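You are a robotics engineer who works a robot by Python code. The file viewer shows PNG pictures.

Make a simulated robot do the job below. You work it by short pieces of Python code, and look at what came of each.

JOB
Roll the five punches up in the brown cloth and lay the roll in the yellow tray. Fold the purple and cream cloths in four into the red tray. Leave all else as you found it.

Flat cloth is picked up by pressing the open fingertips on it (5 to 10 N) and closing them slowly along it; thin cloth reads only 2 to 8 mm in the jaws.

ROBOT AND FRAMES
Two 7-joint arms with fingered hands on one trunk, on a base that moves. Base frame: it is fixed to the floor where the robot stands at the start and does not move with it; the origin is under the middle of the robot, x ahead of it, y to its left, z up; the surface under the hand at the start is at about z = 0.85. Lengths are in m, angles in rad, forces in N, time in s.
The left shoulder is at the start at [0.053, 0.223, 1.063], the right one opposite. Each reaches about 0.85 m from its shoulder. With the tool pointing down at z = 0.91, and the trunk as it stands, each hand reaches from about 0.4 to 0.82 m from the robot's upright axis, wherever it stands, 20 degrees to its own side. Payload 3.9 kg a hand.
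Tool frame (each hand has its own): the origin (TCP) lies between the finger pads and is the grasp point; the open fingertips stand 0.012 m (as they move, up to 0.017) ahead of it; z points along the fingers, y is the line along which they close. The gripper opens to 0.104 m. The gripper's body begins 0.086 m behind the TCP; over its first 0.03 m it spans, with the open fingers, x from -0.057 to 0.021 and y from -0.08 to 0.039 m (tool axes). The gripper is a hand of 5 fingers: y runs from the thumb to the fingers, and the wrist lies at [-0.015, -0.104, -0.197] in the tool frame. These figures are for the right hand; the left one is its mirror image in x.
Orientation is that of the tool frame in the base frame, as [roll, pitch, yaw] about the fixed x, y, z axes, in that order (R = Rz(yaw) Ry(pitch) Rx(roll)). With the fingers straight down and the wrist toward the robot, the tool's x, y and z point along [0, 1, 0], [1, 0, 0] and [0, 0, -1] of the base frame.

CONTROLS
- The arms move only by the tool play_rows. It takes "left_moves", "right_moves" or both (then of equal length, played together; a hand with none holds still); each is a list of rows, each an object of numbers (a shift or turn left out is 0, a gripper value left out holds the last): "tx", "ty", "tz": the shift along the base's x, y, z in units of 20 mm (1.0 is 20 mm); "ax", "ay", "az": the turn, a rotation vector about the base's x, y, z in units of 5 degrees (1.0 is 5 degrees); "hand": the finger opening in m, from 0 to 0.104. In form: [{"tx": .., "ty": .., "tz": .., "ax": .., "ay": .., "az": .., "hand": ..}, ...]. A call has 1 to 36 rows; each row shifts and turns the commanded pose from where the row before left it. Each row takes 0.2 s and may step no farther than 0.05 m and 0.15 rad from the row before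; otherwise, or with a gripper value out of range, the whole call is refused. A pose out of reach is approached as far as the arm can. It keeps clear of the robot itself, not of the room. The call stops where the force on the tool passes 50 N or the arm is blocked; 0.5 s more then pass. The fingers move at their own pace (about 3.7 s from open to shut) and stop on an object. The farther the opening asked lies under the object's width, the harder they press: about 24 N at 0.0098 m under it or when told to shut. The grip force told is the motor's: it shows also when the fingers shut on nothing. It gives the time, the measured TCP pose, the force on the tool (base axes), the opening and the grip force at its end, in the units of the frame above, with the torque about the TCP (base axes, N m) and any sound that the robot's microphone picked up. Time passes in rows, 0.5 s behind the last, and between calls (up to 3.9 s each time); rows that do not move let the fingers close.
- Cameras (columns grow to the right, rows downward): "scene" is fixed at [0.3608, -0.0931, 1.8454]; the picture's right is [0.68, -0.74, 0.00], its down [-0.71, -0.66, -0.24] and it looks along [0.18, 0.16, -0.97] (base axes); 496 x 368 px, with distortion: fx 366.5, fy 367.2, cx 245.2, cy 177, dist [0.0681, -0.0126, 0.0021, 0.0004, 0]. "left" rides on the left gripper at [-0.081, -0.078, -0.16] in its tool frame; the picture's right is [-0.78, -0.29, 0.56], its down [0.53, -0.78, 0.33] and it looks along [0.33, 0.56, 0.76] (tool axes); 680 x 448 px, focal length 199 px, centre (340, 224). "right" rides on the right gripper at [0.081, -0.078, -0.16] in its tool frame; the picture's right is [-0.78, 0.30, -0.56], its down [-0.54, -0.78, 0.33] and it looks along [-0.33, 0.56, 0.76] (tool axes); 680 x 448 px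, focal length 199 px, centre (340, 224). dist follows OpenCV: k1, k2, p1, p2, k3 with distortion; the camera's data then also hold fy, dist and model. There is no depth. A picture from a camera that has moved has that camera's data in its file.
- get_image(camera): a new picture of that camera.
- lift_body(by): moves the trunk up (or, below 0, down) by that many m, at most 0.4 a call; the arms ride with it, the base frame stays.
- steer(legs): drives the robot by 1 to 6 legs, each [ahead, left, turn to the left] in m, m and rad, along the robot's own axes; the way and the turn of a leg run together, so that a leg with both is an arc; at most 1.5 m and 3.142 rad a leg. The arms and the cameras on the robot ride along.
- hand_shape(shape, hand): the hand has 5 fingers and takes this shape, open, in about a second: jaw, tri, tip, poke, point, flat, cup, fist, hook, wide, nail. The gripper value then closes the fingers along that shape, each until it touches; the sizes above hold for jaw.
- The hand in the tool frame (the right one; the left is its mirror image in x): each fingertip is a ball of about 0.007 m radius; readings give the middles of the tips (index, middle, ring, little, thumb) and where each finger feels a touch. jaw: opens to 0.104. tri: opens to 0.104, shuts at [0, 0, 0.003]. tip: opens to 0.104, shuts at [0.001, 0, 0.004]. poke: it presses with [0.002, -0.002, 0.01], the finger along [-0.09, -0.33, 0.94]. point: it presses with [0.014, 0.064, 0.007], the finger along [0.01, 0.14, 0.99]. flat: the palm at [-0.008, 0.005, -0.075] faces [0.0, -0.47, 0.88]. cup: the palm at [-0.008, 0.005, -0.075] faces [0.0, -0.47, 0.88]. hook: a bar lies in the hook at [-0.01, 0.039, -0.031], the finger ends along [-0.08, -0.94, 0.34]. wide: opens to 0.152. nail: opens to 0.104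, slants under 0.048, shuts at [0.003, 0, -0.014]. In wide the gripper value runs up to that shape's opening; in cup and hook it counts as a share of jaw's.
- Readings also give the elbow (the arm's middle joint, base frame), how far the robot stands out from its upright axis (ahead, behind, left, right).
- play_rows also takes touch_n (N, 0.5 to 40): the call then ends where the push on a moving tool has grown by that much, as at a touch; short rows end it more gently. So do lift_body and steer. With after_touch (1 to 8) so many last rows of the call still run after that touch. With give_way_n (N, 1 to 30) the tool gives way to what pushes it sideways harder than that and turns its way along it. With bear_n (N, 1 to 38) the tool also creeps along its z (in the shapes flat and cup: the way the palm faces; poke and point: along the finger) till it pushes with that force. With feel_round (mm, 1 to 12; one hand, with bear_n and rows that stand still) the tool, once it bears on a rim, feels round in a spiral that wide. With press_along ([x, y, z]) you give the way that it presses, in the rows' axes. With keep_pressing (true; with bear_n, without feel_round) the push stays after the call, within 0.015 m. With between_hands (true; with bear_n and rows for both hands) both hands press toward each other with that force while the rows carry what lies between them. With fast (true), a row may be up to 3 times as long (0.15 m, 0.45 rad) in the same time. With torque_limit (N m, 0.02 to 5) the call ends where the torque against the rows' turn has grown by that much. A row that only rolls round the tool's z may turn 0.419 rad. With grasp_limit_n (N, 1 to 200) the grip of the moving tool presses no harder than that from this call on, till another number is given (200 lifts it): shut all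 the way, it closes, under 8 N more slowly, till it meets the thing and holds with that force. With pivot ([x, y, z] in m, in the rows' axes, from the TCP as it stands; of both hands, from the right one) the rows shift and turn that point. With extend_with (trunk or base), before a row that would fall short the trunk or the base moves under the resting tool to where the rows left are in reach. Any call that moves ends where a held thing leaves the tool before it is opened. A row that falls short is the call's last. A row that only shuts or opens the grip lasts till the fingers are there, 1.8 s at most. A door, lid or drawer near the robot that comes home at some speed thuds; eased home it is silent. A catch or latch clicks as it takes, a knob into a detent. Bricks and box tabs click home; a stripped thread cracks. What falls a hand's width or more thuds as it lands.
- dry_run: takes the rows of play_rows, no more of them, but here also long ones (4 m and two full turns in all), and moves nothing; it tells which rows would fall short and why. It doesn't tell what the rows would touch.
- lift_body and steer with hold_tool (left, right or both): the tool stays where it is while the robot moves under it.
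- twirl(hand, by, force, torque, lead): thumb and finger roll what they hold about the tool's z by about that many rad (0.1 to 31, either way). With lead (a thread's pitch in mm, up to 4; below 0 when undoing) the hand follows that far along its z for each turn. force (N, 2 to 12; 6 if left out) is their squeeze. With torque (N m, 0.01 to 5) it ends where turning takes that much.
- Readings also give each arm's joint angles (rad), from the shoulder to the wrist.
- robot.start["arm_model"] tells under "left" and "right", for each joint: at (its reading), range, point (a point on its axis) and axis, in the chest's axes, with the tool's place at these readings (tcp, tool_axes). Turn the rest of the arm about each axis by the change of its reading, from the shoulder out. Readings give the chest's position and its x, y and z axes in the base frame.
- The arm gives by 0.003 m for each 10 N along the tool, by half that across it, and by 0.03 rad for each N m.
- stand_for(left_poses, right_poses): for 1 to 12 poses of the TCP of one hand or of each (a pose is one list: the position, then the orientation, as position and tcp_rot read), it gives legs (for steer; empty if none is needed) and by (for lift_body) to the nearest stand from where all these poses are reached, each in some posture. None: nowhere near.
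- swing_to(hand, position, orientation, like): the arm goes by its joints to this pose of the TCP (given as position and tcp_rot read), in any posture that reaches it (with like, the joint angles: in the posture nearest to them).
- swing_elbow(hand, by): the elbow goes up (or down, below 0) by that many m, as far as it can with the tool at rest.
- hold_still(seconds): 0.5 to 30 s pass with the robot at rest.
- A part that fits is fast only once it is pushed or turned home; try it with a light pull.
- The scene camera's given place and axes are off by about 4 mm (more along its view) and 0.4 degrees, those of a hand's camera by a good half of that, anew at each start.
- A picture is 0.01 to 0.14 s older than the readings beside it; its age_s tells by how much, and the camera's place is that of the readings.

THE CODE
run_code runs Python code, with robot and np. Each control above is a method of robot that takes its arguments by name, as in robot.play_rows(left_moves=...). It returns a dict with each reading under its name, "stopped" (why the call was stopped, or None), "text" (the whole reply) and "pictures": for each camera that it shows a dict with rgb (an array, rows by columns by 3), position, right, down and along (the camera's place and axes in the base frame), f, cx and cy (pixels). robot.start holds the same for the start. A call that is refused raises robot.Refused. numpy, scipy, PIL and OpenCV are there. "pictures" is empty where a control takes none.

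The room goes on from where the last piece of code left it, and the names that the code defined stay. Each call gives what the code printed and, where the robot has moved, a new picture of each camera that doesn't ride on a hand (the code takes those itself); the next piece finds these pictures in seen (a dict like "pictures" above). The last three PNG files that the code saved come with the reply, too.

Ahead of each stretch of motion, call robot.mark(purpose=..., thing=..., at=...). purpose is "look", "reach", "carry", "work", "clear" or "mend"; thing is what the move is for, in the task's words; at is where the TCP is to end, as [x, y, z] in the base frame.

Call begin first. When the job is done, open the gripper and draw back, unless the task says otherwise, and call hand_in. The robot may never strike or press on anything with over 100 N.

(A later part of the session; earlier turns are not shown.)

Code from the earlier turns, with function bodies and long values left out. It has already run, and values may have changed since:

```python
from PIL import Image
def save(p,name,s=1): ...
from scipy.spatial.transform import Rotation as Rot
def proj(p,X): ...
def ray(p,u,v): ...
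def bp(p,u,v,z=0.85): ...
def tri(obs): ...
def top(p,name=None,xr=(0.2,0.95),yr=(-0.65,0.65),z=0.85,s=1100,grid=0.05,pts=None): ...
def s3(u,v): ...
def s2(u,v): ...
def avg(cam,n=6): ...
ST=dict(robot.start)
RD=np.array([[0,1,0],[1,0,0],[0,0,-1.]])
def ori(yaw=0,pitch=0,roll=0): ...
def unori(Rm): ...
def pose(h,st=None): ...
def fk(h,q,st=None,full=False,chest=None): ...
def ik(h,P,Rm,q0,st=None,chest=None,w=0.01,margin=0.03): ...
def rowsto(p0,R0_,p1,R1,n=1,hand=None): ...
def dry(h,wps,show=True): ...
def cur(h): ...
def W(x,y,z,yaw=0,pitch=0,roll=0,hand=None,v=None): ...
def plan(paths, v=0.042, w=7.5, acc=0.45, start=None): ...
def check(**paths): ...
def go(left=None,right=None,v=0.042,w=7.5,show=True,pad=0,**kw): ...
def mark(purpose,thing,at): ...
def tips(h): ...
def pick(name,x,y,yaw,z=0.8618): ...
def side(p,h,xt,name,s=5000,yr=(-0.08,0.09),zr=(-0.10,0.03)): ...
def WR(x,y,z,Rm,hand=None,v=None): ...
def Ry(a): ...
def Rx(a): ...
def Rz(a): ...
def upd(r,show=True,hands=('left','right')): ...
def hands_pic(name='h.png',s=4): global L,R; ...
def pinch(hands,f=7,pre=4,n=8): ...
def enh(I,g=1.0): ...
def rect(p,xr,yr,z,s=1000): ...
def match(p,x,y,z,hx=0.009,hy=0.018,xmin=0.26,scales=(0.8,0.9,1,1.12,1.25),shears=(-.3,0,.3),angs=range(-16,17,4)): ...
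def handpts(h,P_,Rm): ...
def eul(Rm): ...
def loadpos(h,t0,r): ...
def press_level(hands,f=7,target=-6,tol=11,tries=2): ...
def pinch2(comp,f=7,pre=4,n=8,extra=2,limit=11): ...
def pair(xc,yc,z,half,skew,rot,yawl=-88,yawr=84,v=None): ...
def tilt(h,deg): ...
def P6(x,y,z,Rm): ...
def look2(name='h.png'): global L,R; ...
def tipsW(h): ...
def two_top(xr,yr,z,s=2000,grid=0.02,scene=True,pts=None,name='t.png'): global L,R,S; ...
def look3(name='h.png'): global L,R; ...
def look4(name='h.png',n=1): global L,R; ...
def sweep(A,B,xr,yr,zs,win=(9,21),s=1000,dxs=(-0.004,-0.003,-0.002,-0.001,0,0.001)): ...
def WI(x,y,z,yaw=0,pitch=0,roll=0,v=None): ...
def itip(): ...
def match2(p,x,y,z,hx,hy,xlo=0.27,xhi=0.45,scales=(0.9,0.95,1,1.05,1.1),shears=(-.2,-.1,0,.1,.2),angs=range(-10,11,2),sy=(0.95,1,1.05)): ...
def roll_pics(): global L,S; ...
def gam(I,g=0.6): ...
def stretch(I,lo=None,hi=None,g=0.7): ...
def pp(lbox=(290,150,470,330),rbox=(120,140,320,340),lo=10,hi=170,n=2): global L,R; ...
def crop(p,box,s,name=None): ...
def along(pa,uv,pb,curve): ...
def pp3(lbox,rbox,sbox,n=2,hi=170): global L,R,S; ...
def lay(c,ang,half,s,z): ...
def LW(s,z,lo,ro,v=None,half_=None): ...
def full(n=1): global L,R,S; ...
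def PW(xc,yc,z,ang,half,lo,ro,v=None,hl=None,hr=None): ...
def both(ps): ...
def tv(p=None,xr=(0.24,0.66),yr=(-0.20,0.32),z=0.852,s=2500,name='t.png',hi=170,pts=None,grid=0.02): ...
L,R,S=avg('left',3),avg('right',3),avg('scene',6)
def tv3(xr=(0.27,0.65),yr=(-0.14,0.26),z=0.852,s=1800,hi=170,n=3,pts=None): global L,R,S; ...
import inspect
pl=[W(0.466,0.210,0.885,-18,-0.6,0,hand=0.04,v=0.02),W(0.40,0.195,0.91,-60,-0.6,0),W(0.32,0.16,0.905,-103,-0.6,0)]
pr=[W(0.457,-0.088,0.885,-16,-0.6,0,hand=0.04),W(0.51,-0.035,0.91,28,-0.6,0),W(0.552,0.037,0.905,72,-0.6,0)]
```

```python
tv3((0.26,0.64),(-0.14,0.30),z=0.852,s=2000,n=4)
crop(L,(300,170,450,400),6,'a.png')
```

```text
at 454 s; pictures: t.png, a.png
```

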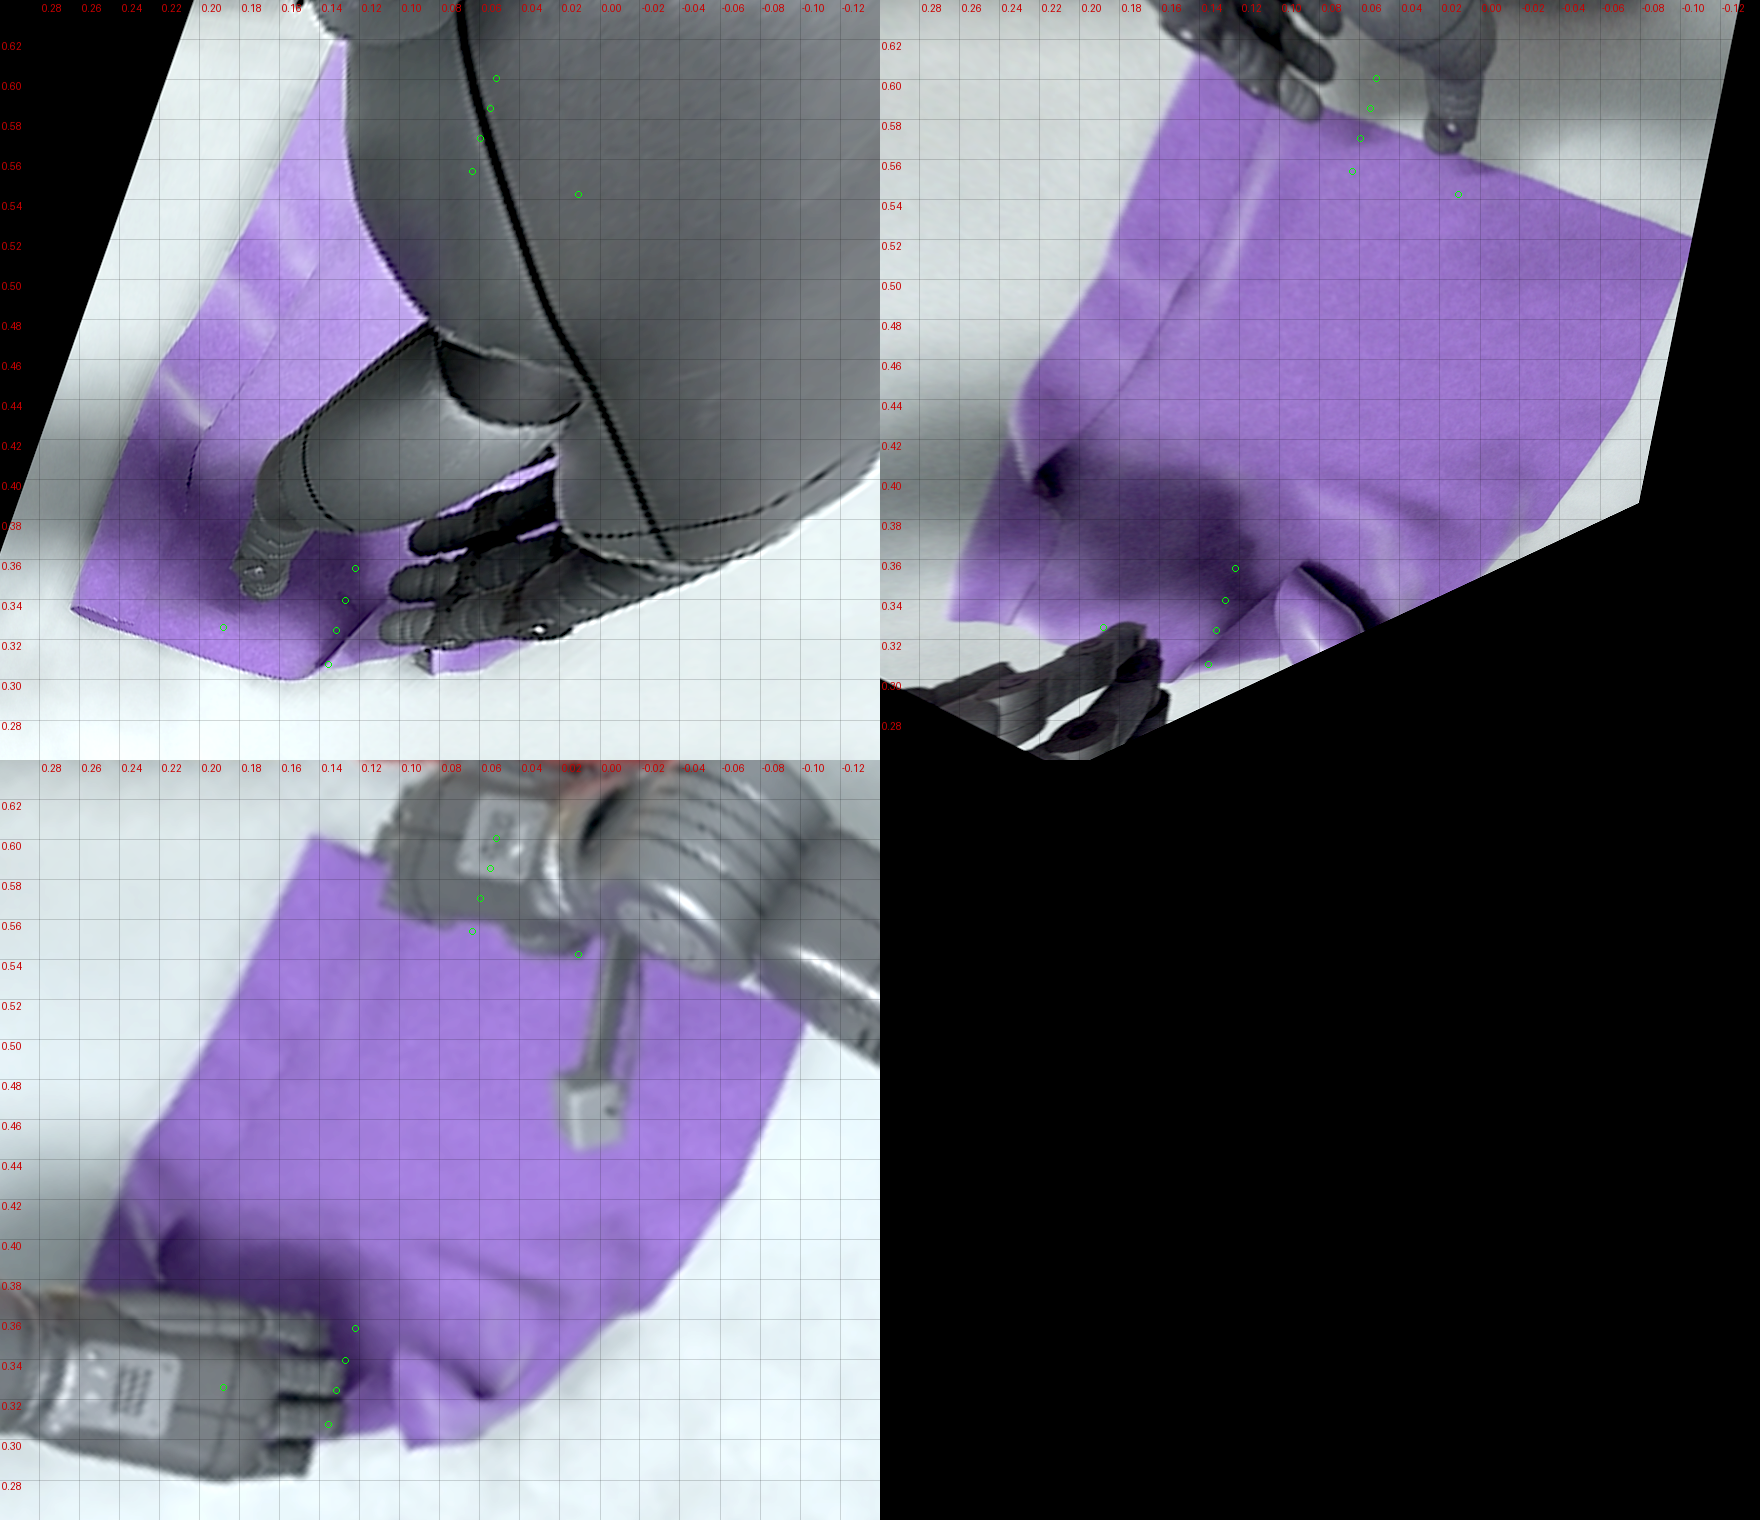

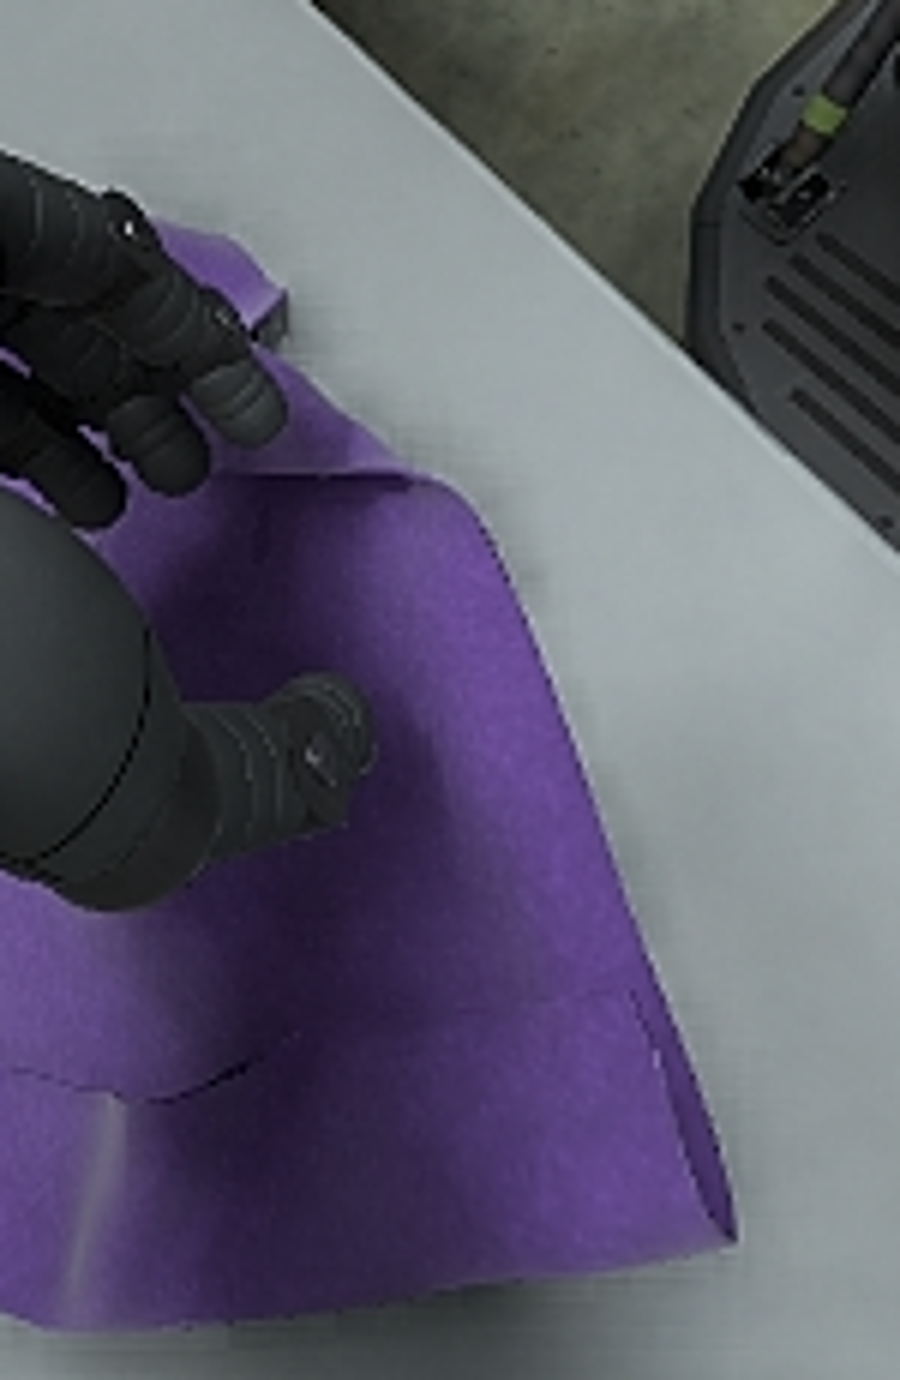

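```python
pl=[W(0.340,0.147,0.880,-108,-0.6,0,hand=0.036),W(0.340,0.147,0.8648,-108,-0.6,0,v=0.008),W(0.3145,0.1515,0.8645,-108,-0.6,0,v=0.007)]
pr=[W(0.555,0.039,0.885,71,-0.6,0,hand=0.036),W(0.5558,0.0396,0.872,71,-0.6,0),W(0.5558,0.0396,0.8650,71,-0.6,0)]
if check(left=pl,right=pr):
    mark('reach','purple cloth',[0.3145,0.1515,0.8645])
    r=go(pl,pr)
    tv3((0.26,0.64),(-0.14,0.30),z=0.852,s=2000,n=4)
    crop(L,(300,170,450,400),6,'a.png')
```

```text
9 rows: every row is in reach
 t=455.7 left [0.3147 0.1515 0.8641] [-107.7   -0.6   -0.2] F [-0.2, -0.1, -0.2] gap 0.0363 grip 0.1 []
 t=455.7 right [0.5568 0.0397 0.865 ] [71.2 -0.6 -0.3] F [0.3, 0.3, 0.4] gap 0.0363 grip 0.1 []
at 456 s; pictures: scene, t.png, a.png
```

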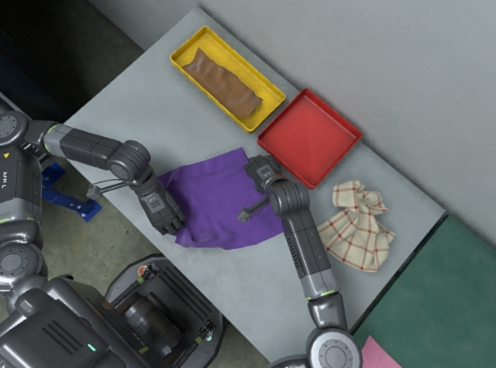

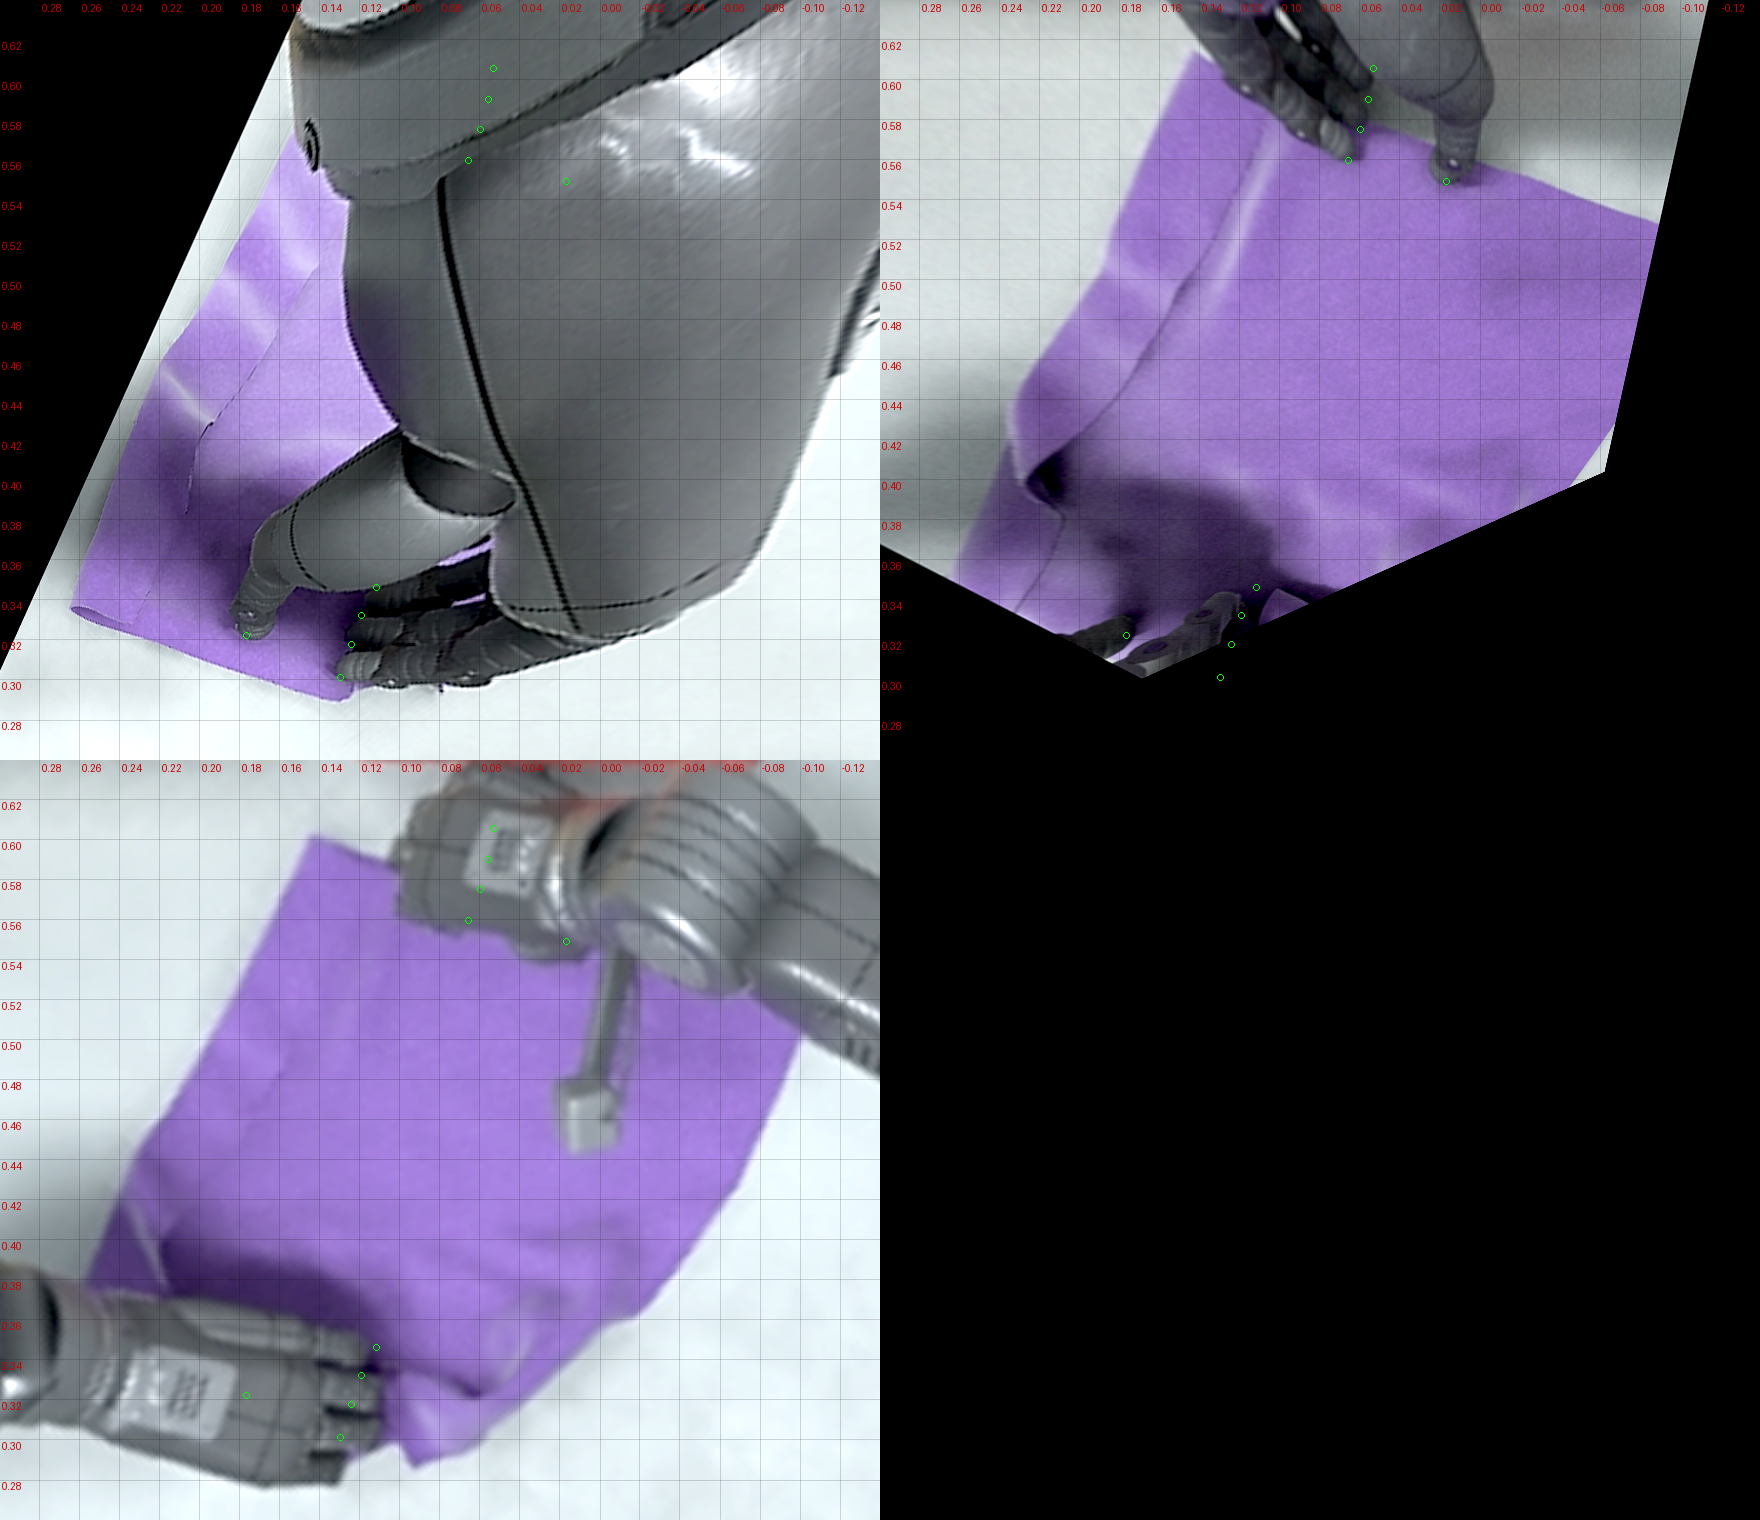

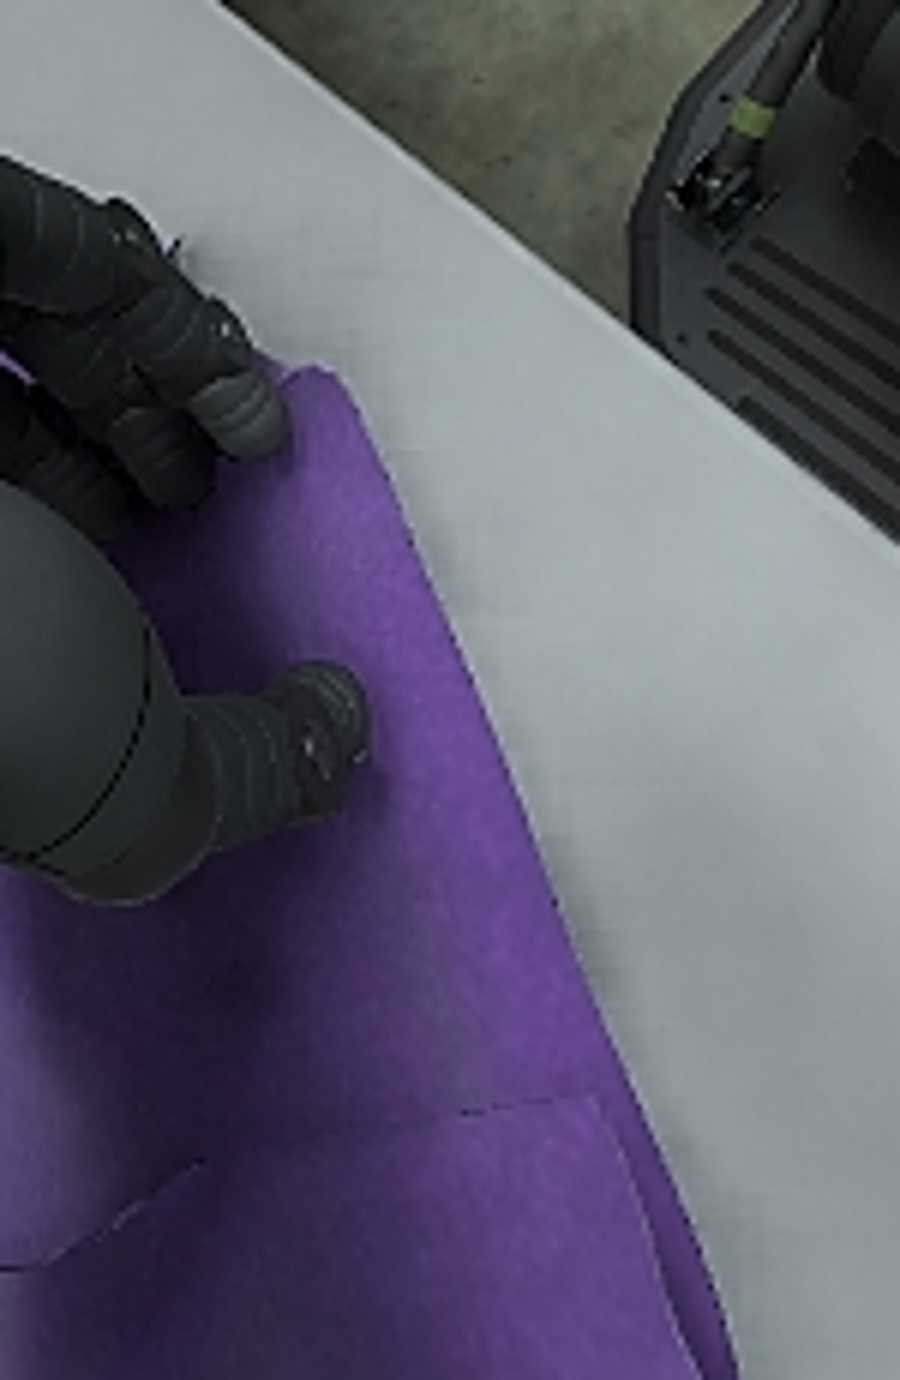

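```python
mark('reach','purple cloth',[0.3145,0.1515,0.862])
r=pinch2({'left':(0,0),'right':(0,0)})
print(r['stopped'])
full(2)
```

```text
t=460.4 left [0.3146 0.1515 0.8628] [-1.077e+02 -6.000e-01 -1.000e-01] F [-0.6, 0.8, 7.0] gap 0.0 grip 11.0 []
 t=460.4 right [0.5573 0.0394 0.8636] [71.2 -0.8 -0.4] F [-0.1, -0.5, 7.2] gap 0.0 grip 11.1 []
left [[-0.0059, 0.0019, 0.0036], [0.0096, 0.0001, 0.0043], [0.0274, -0.0003, -0.0002], [0.0423, 0.0012, -0.0121], [0.0023, -0.0103, 0.0035]]
right [[0.0055, 0.0024, 0.0037], [-0.0102, 0.0014, 0.0044], [-0.027, 0.0006, 0.0008], [-0.0421, 0.0023, -0.0121], [0.0011, -0.0131, 0.0038]]
None
at 460 s; pictures: scene, r.png, l.png, s.png
```

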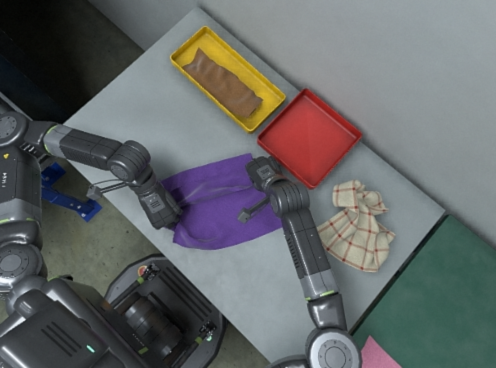

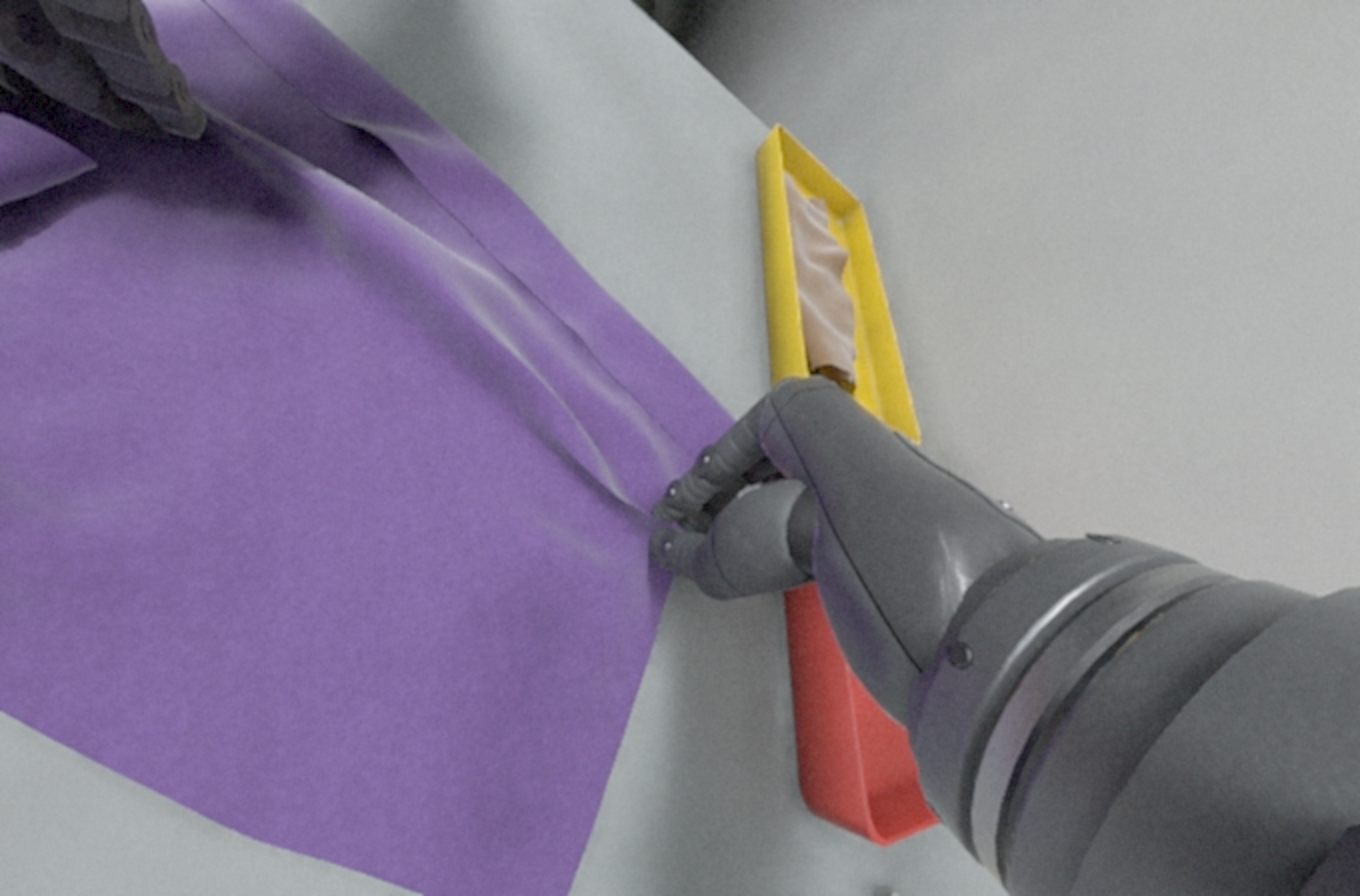

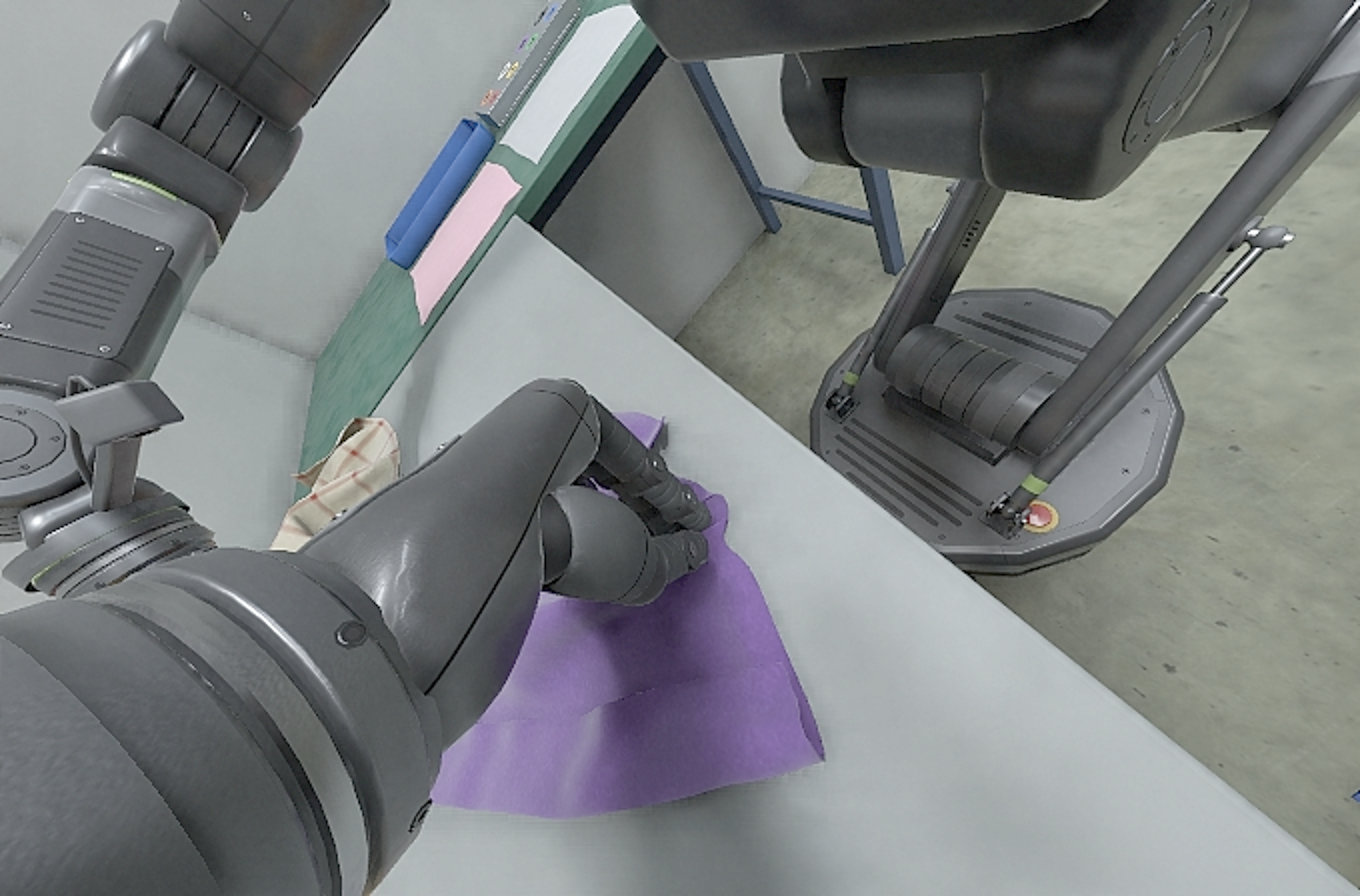

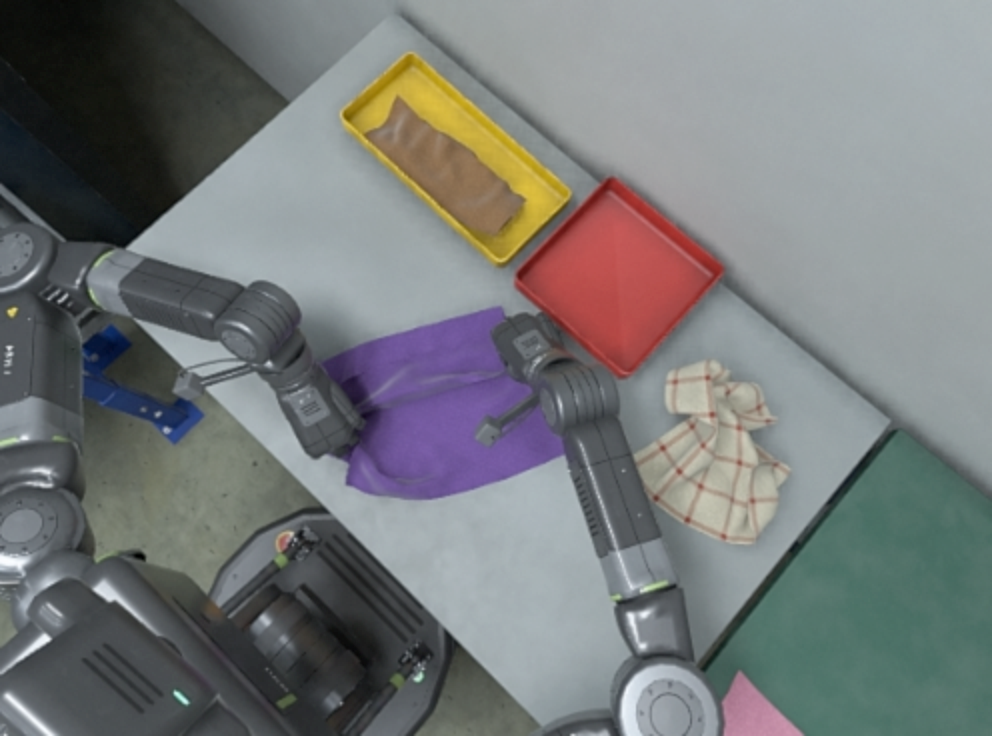

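```python
def LR(yawl,yawr,tilt):
    # tilt about base x: tops lean toward +y for tilt>0
    return eul(Rx(-tilt)@ori(yawl,0,0)),eul(Rx(-tilt)@ori(yawr,0,0))
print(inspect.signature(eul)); 
def E(Rm): return tuple(Rot.from_matrix(Rm@RD.T).as_euler('ZYX',degrees=True))
def LR(yawl,yawr,tilt): return E(Rx(-tilt)@ori(yawl,0,0)),E(Rx(-tilt)@ori(yawr,0,0))
print(LR(-90,90,25), (Rx(-25)@ori(90))[:,2])
lift=[PW(0.436,0.0955,0.885,155.2,0.1335,(-107.7,-0.6,0),(71.2,-0.6,0),v=0.012),
      PW(0.438,0.085,0.96,160,0.1335,(-105,0,0),(74,0,0),v=0.025),
      PW(0.443,0.04,1.055,180,0.1335,(-90,0,0),(90,0,0),v=0.025)]
lay=[PW(0.443,0.06,1.01,180,0.1335,*LR(-90,90,5)),PW(0.443,0.15,0.92,180,0.1335,*LR(-90,90,18)),PW(0.443,0.25,0.878,180,0.1335,*LR(-90,90,28))]
pl,pr=both(lift); check(left=pl,right=pr)
pl,pr=both(lift+lay); check(left=pl,right=pr)
```

```text
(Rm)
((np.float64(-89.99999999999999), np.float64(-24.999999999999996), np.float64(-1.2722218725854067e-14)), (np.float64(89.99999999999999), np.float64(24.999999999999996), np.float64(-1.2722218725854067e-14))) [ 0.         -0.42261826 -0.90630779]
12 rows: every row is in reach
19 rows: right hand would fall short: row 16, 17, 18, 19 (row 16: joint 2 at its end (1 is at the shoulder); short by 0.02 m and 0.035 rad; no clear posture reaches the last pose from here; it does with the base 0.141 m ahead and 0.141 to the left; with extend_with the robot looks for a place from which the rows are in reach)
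at 460 s; pictures: scene
```

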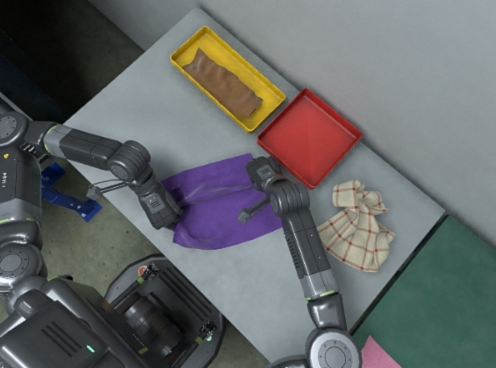

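```python
def mk(y0,y1,tl,tr,xc=0.443,yl=-90,yr=90):
    def o(f): return E(Rx(-tl*f)@ori(yl)),E(Rx(-tr*f)@ori(yr))
    lift=[PW(0.436,0.0955,0.885,155.2,0.1335,(-107.7,-0.6,0),(71.2,-0.6,0),v=0.012),
      PW(0.438,0.0955+(y0-0.0955)*0.2,0.96,160,0.1335,(-105,0,0),(74,0,0),v=0.025),
      PW(xc,y0,1.055,180,0.1335,(yl,0,0),(yr,0,0),v=0.025)]
    d=y1-y0
    lay=[PW(xc,y0+0.1*d,1.01,180,0.1335,*o(0.15)),PW(xc,y0+0.52*d,0.92,180,0.1335,*o(0.6)),PW(xc,y1,0.878,180,0.1335,*o(1))]
    return lift,lay
for a in [(-0.06,0.14,28,25),(-0.04,0.16,28,15),(-0.08,0.12,28,28),(0.16,-0.05,-25,-28),(0.18,-0.03,-20,-28)]:
    lift,lay=mk(*a); pl,pr=both(lift+lay); print(a); check(left=pl,right=pr)
```

```text
(-0.06, 0.14, 28, 25)
22 rows: every row is in reach
(-0.04, 0.16, 28, 15)
21 rows: every row is in reach
(-0.08, 0.12, 28, 28)
22 rows: every row is in reach
(0.16, -0.05, -25, -28)
19 rows: every row is in reach
(0.18, -0.03, -20, -28)
20 rows: every row is in reach
at 460 s; pictures: scene
```

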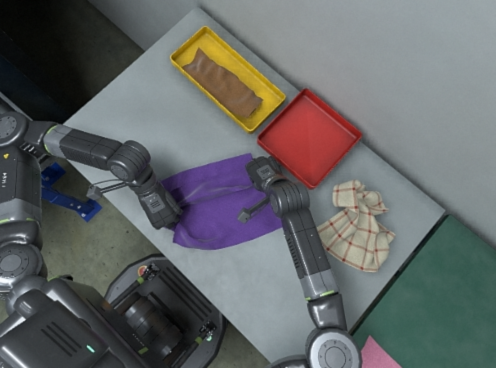

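```python
lift,lay=mk(0.16,-0.05,-25,-28)
pl,pr=both(lift)
mark('work','purple cloth',[0.31,0.16,1.055])
r=go(pl,pr,pad=1)
full(3)
```

```text
t=464.0 left [0.3094 0.1604 1.0519] [-90.6  -0.2  -0.2] F [0.2, 0.3, -0.2] gap 0.0 grip 10.8 []
 t=464.0 right [0.5756 0.1601 1.0511] [89.8  0.2  0.4] F [-0.3, 0.6, -0.3] gap 0.0 grip 10.8 []
at 468 s; pictures: scene, r.png, l.png, s.png
```

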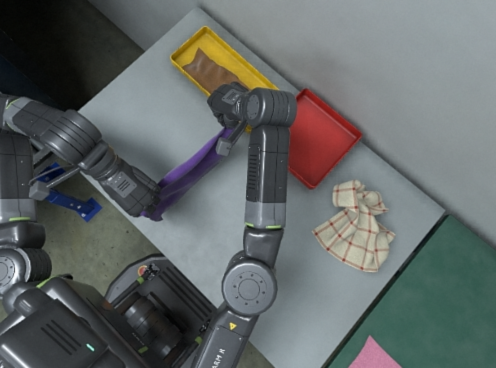

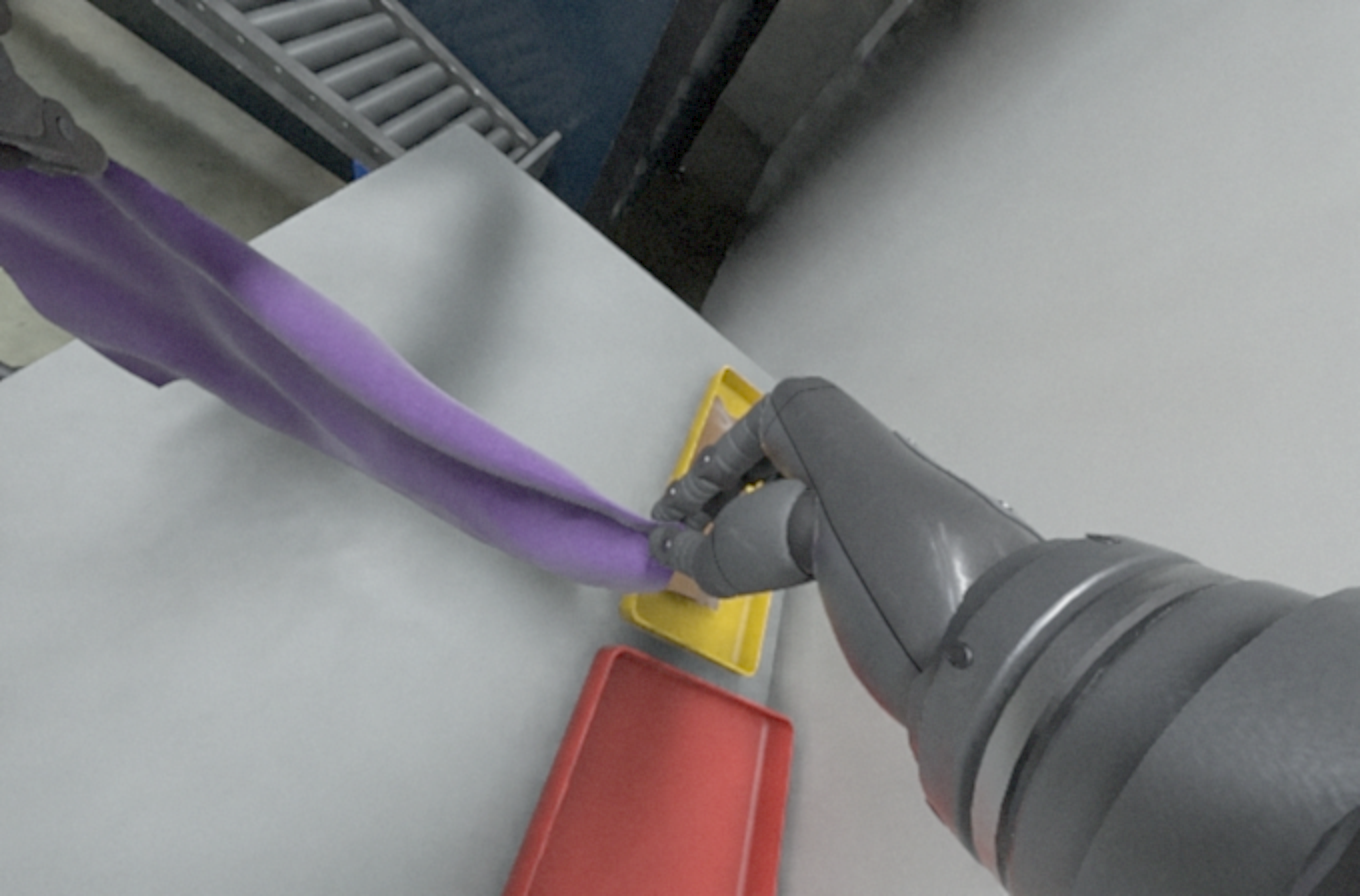

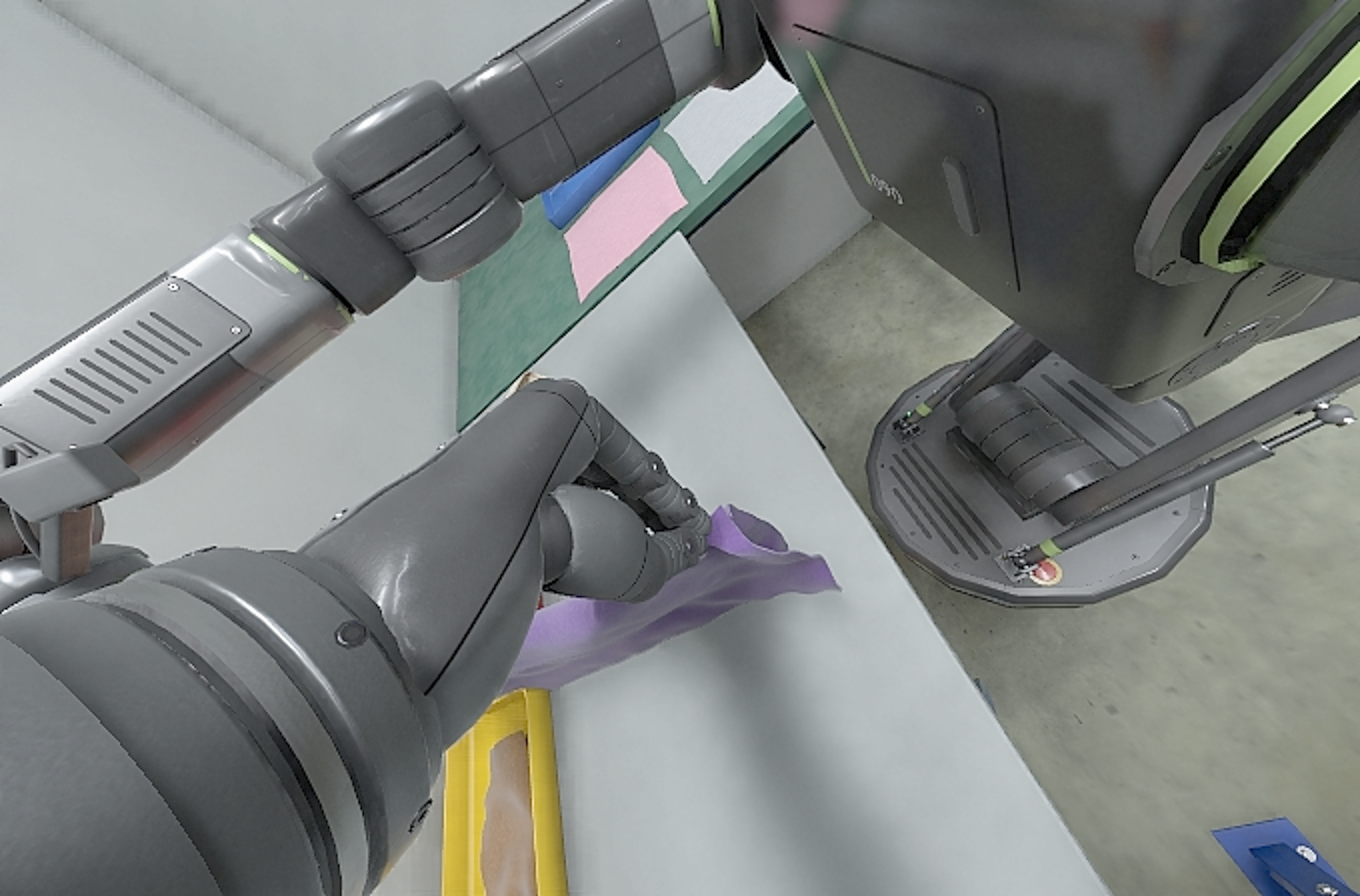

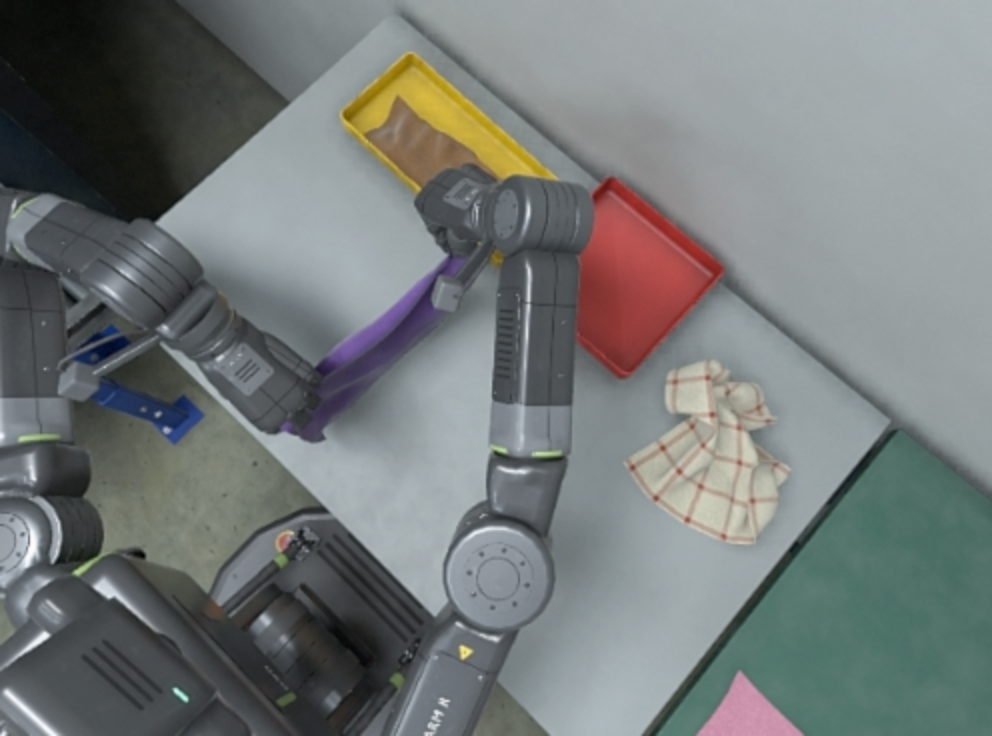

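```python
L,R,S=avg('left',5),avg('right',5),avg('scene',8)
stretch(Image.fromarray(L['rgb']).crop((240,230,440,360)).resize((1400,910),Image.BICUBIC),20,170).save('a.png')
stretch(Image.fromarray(R['rgb']).crop((0,50,360,310)).resize((1440,1040),Image.BICUBIC),20,170).save('b.png')
stretch(Image.fromarray(S['rgb']).crop((130,110,250,235)).resize((960,1000),Image.BICUBIC),10,170).save('c.png')
```

```text
at 479 s; pictures: a.png, b.png, c.png
```

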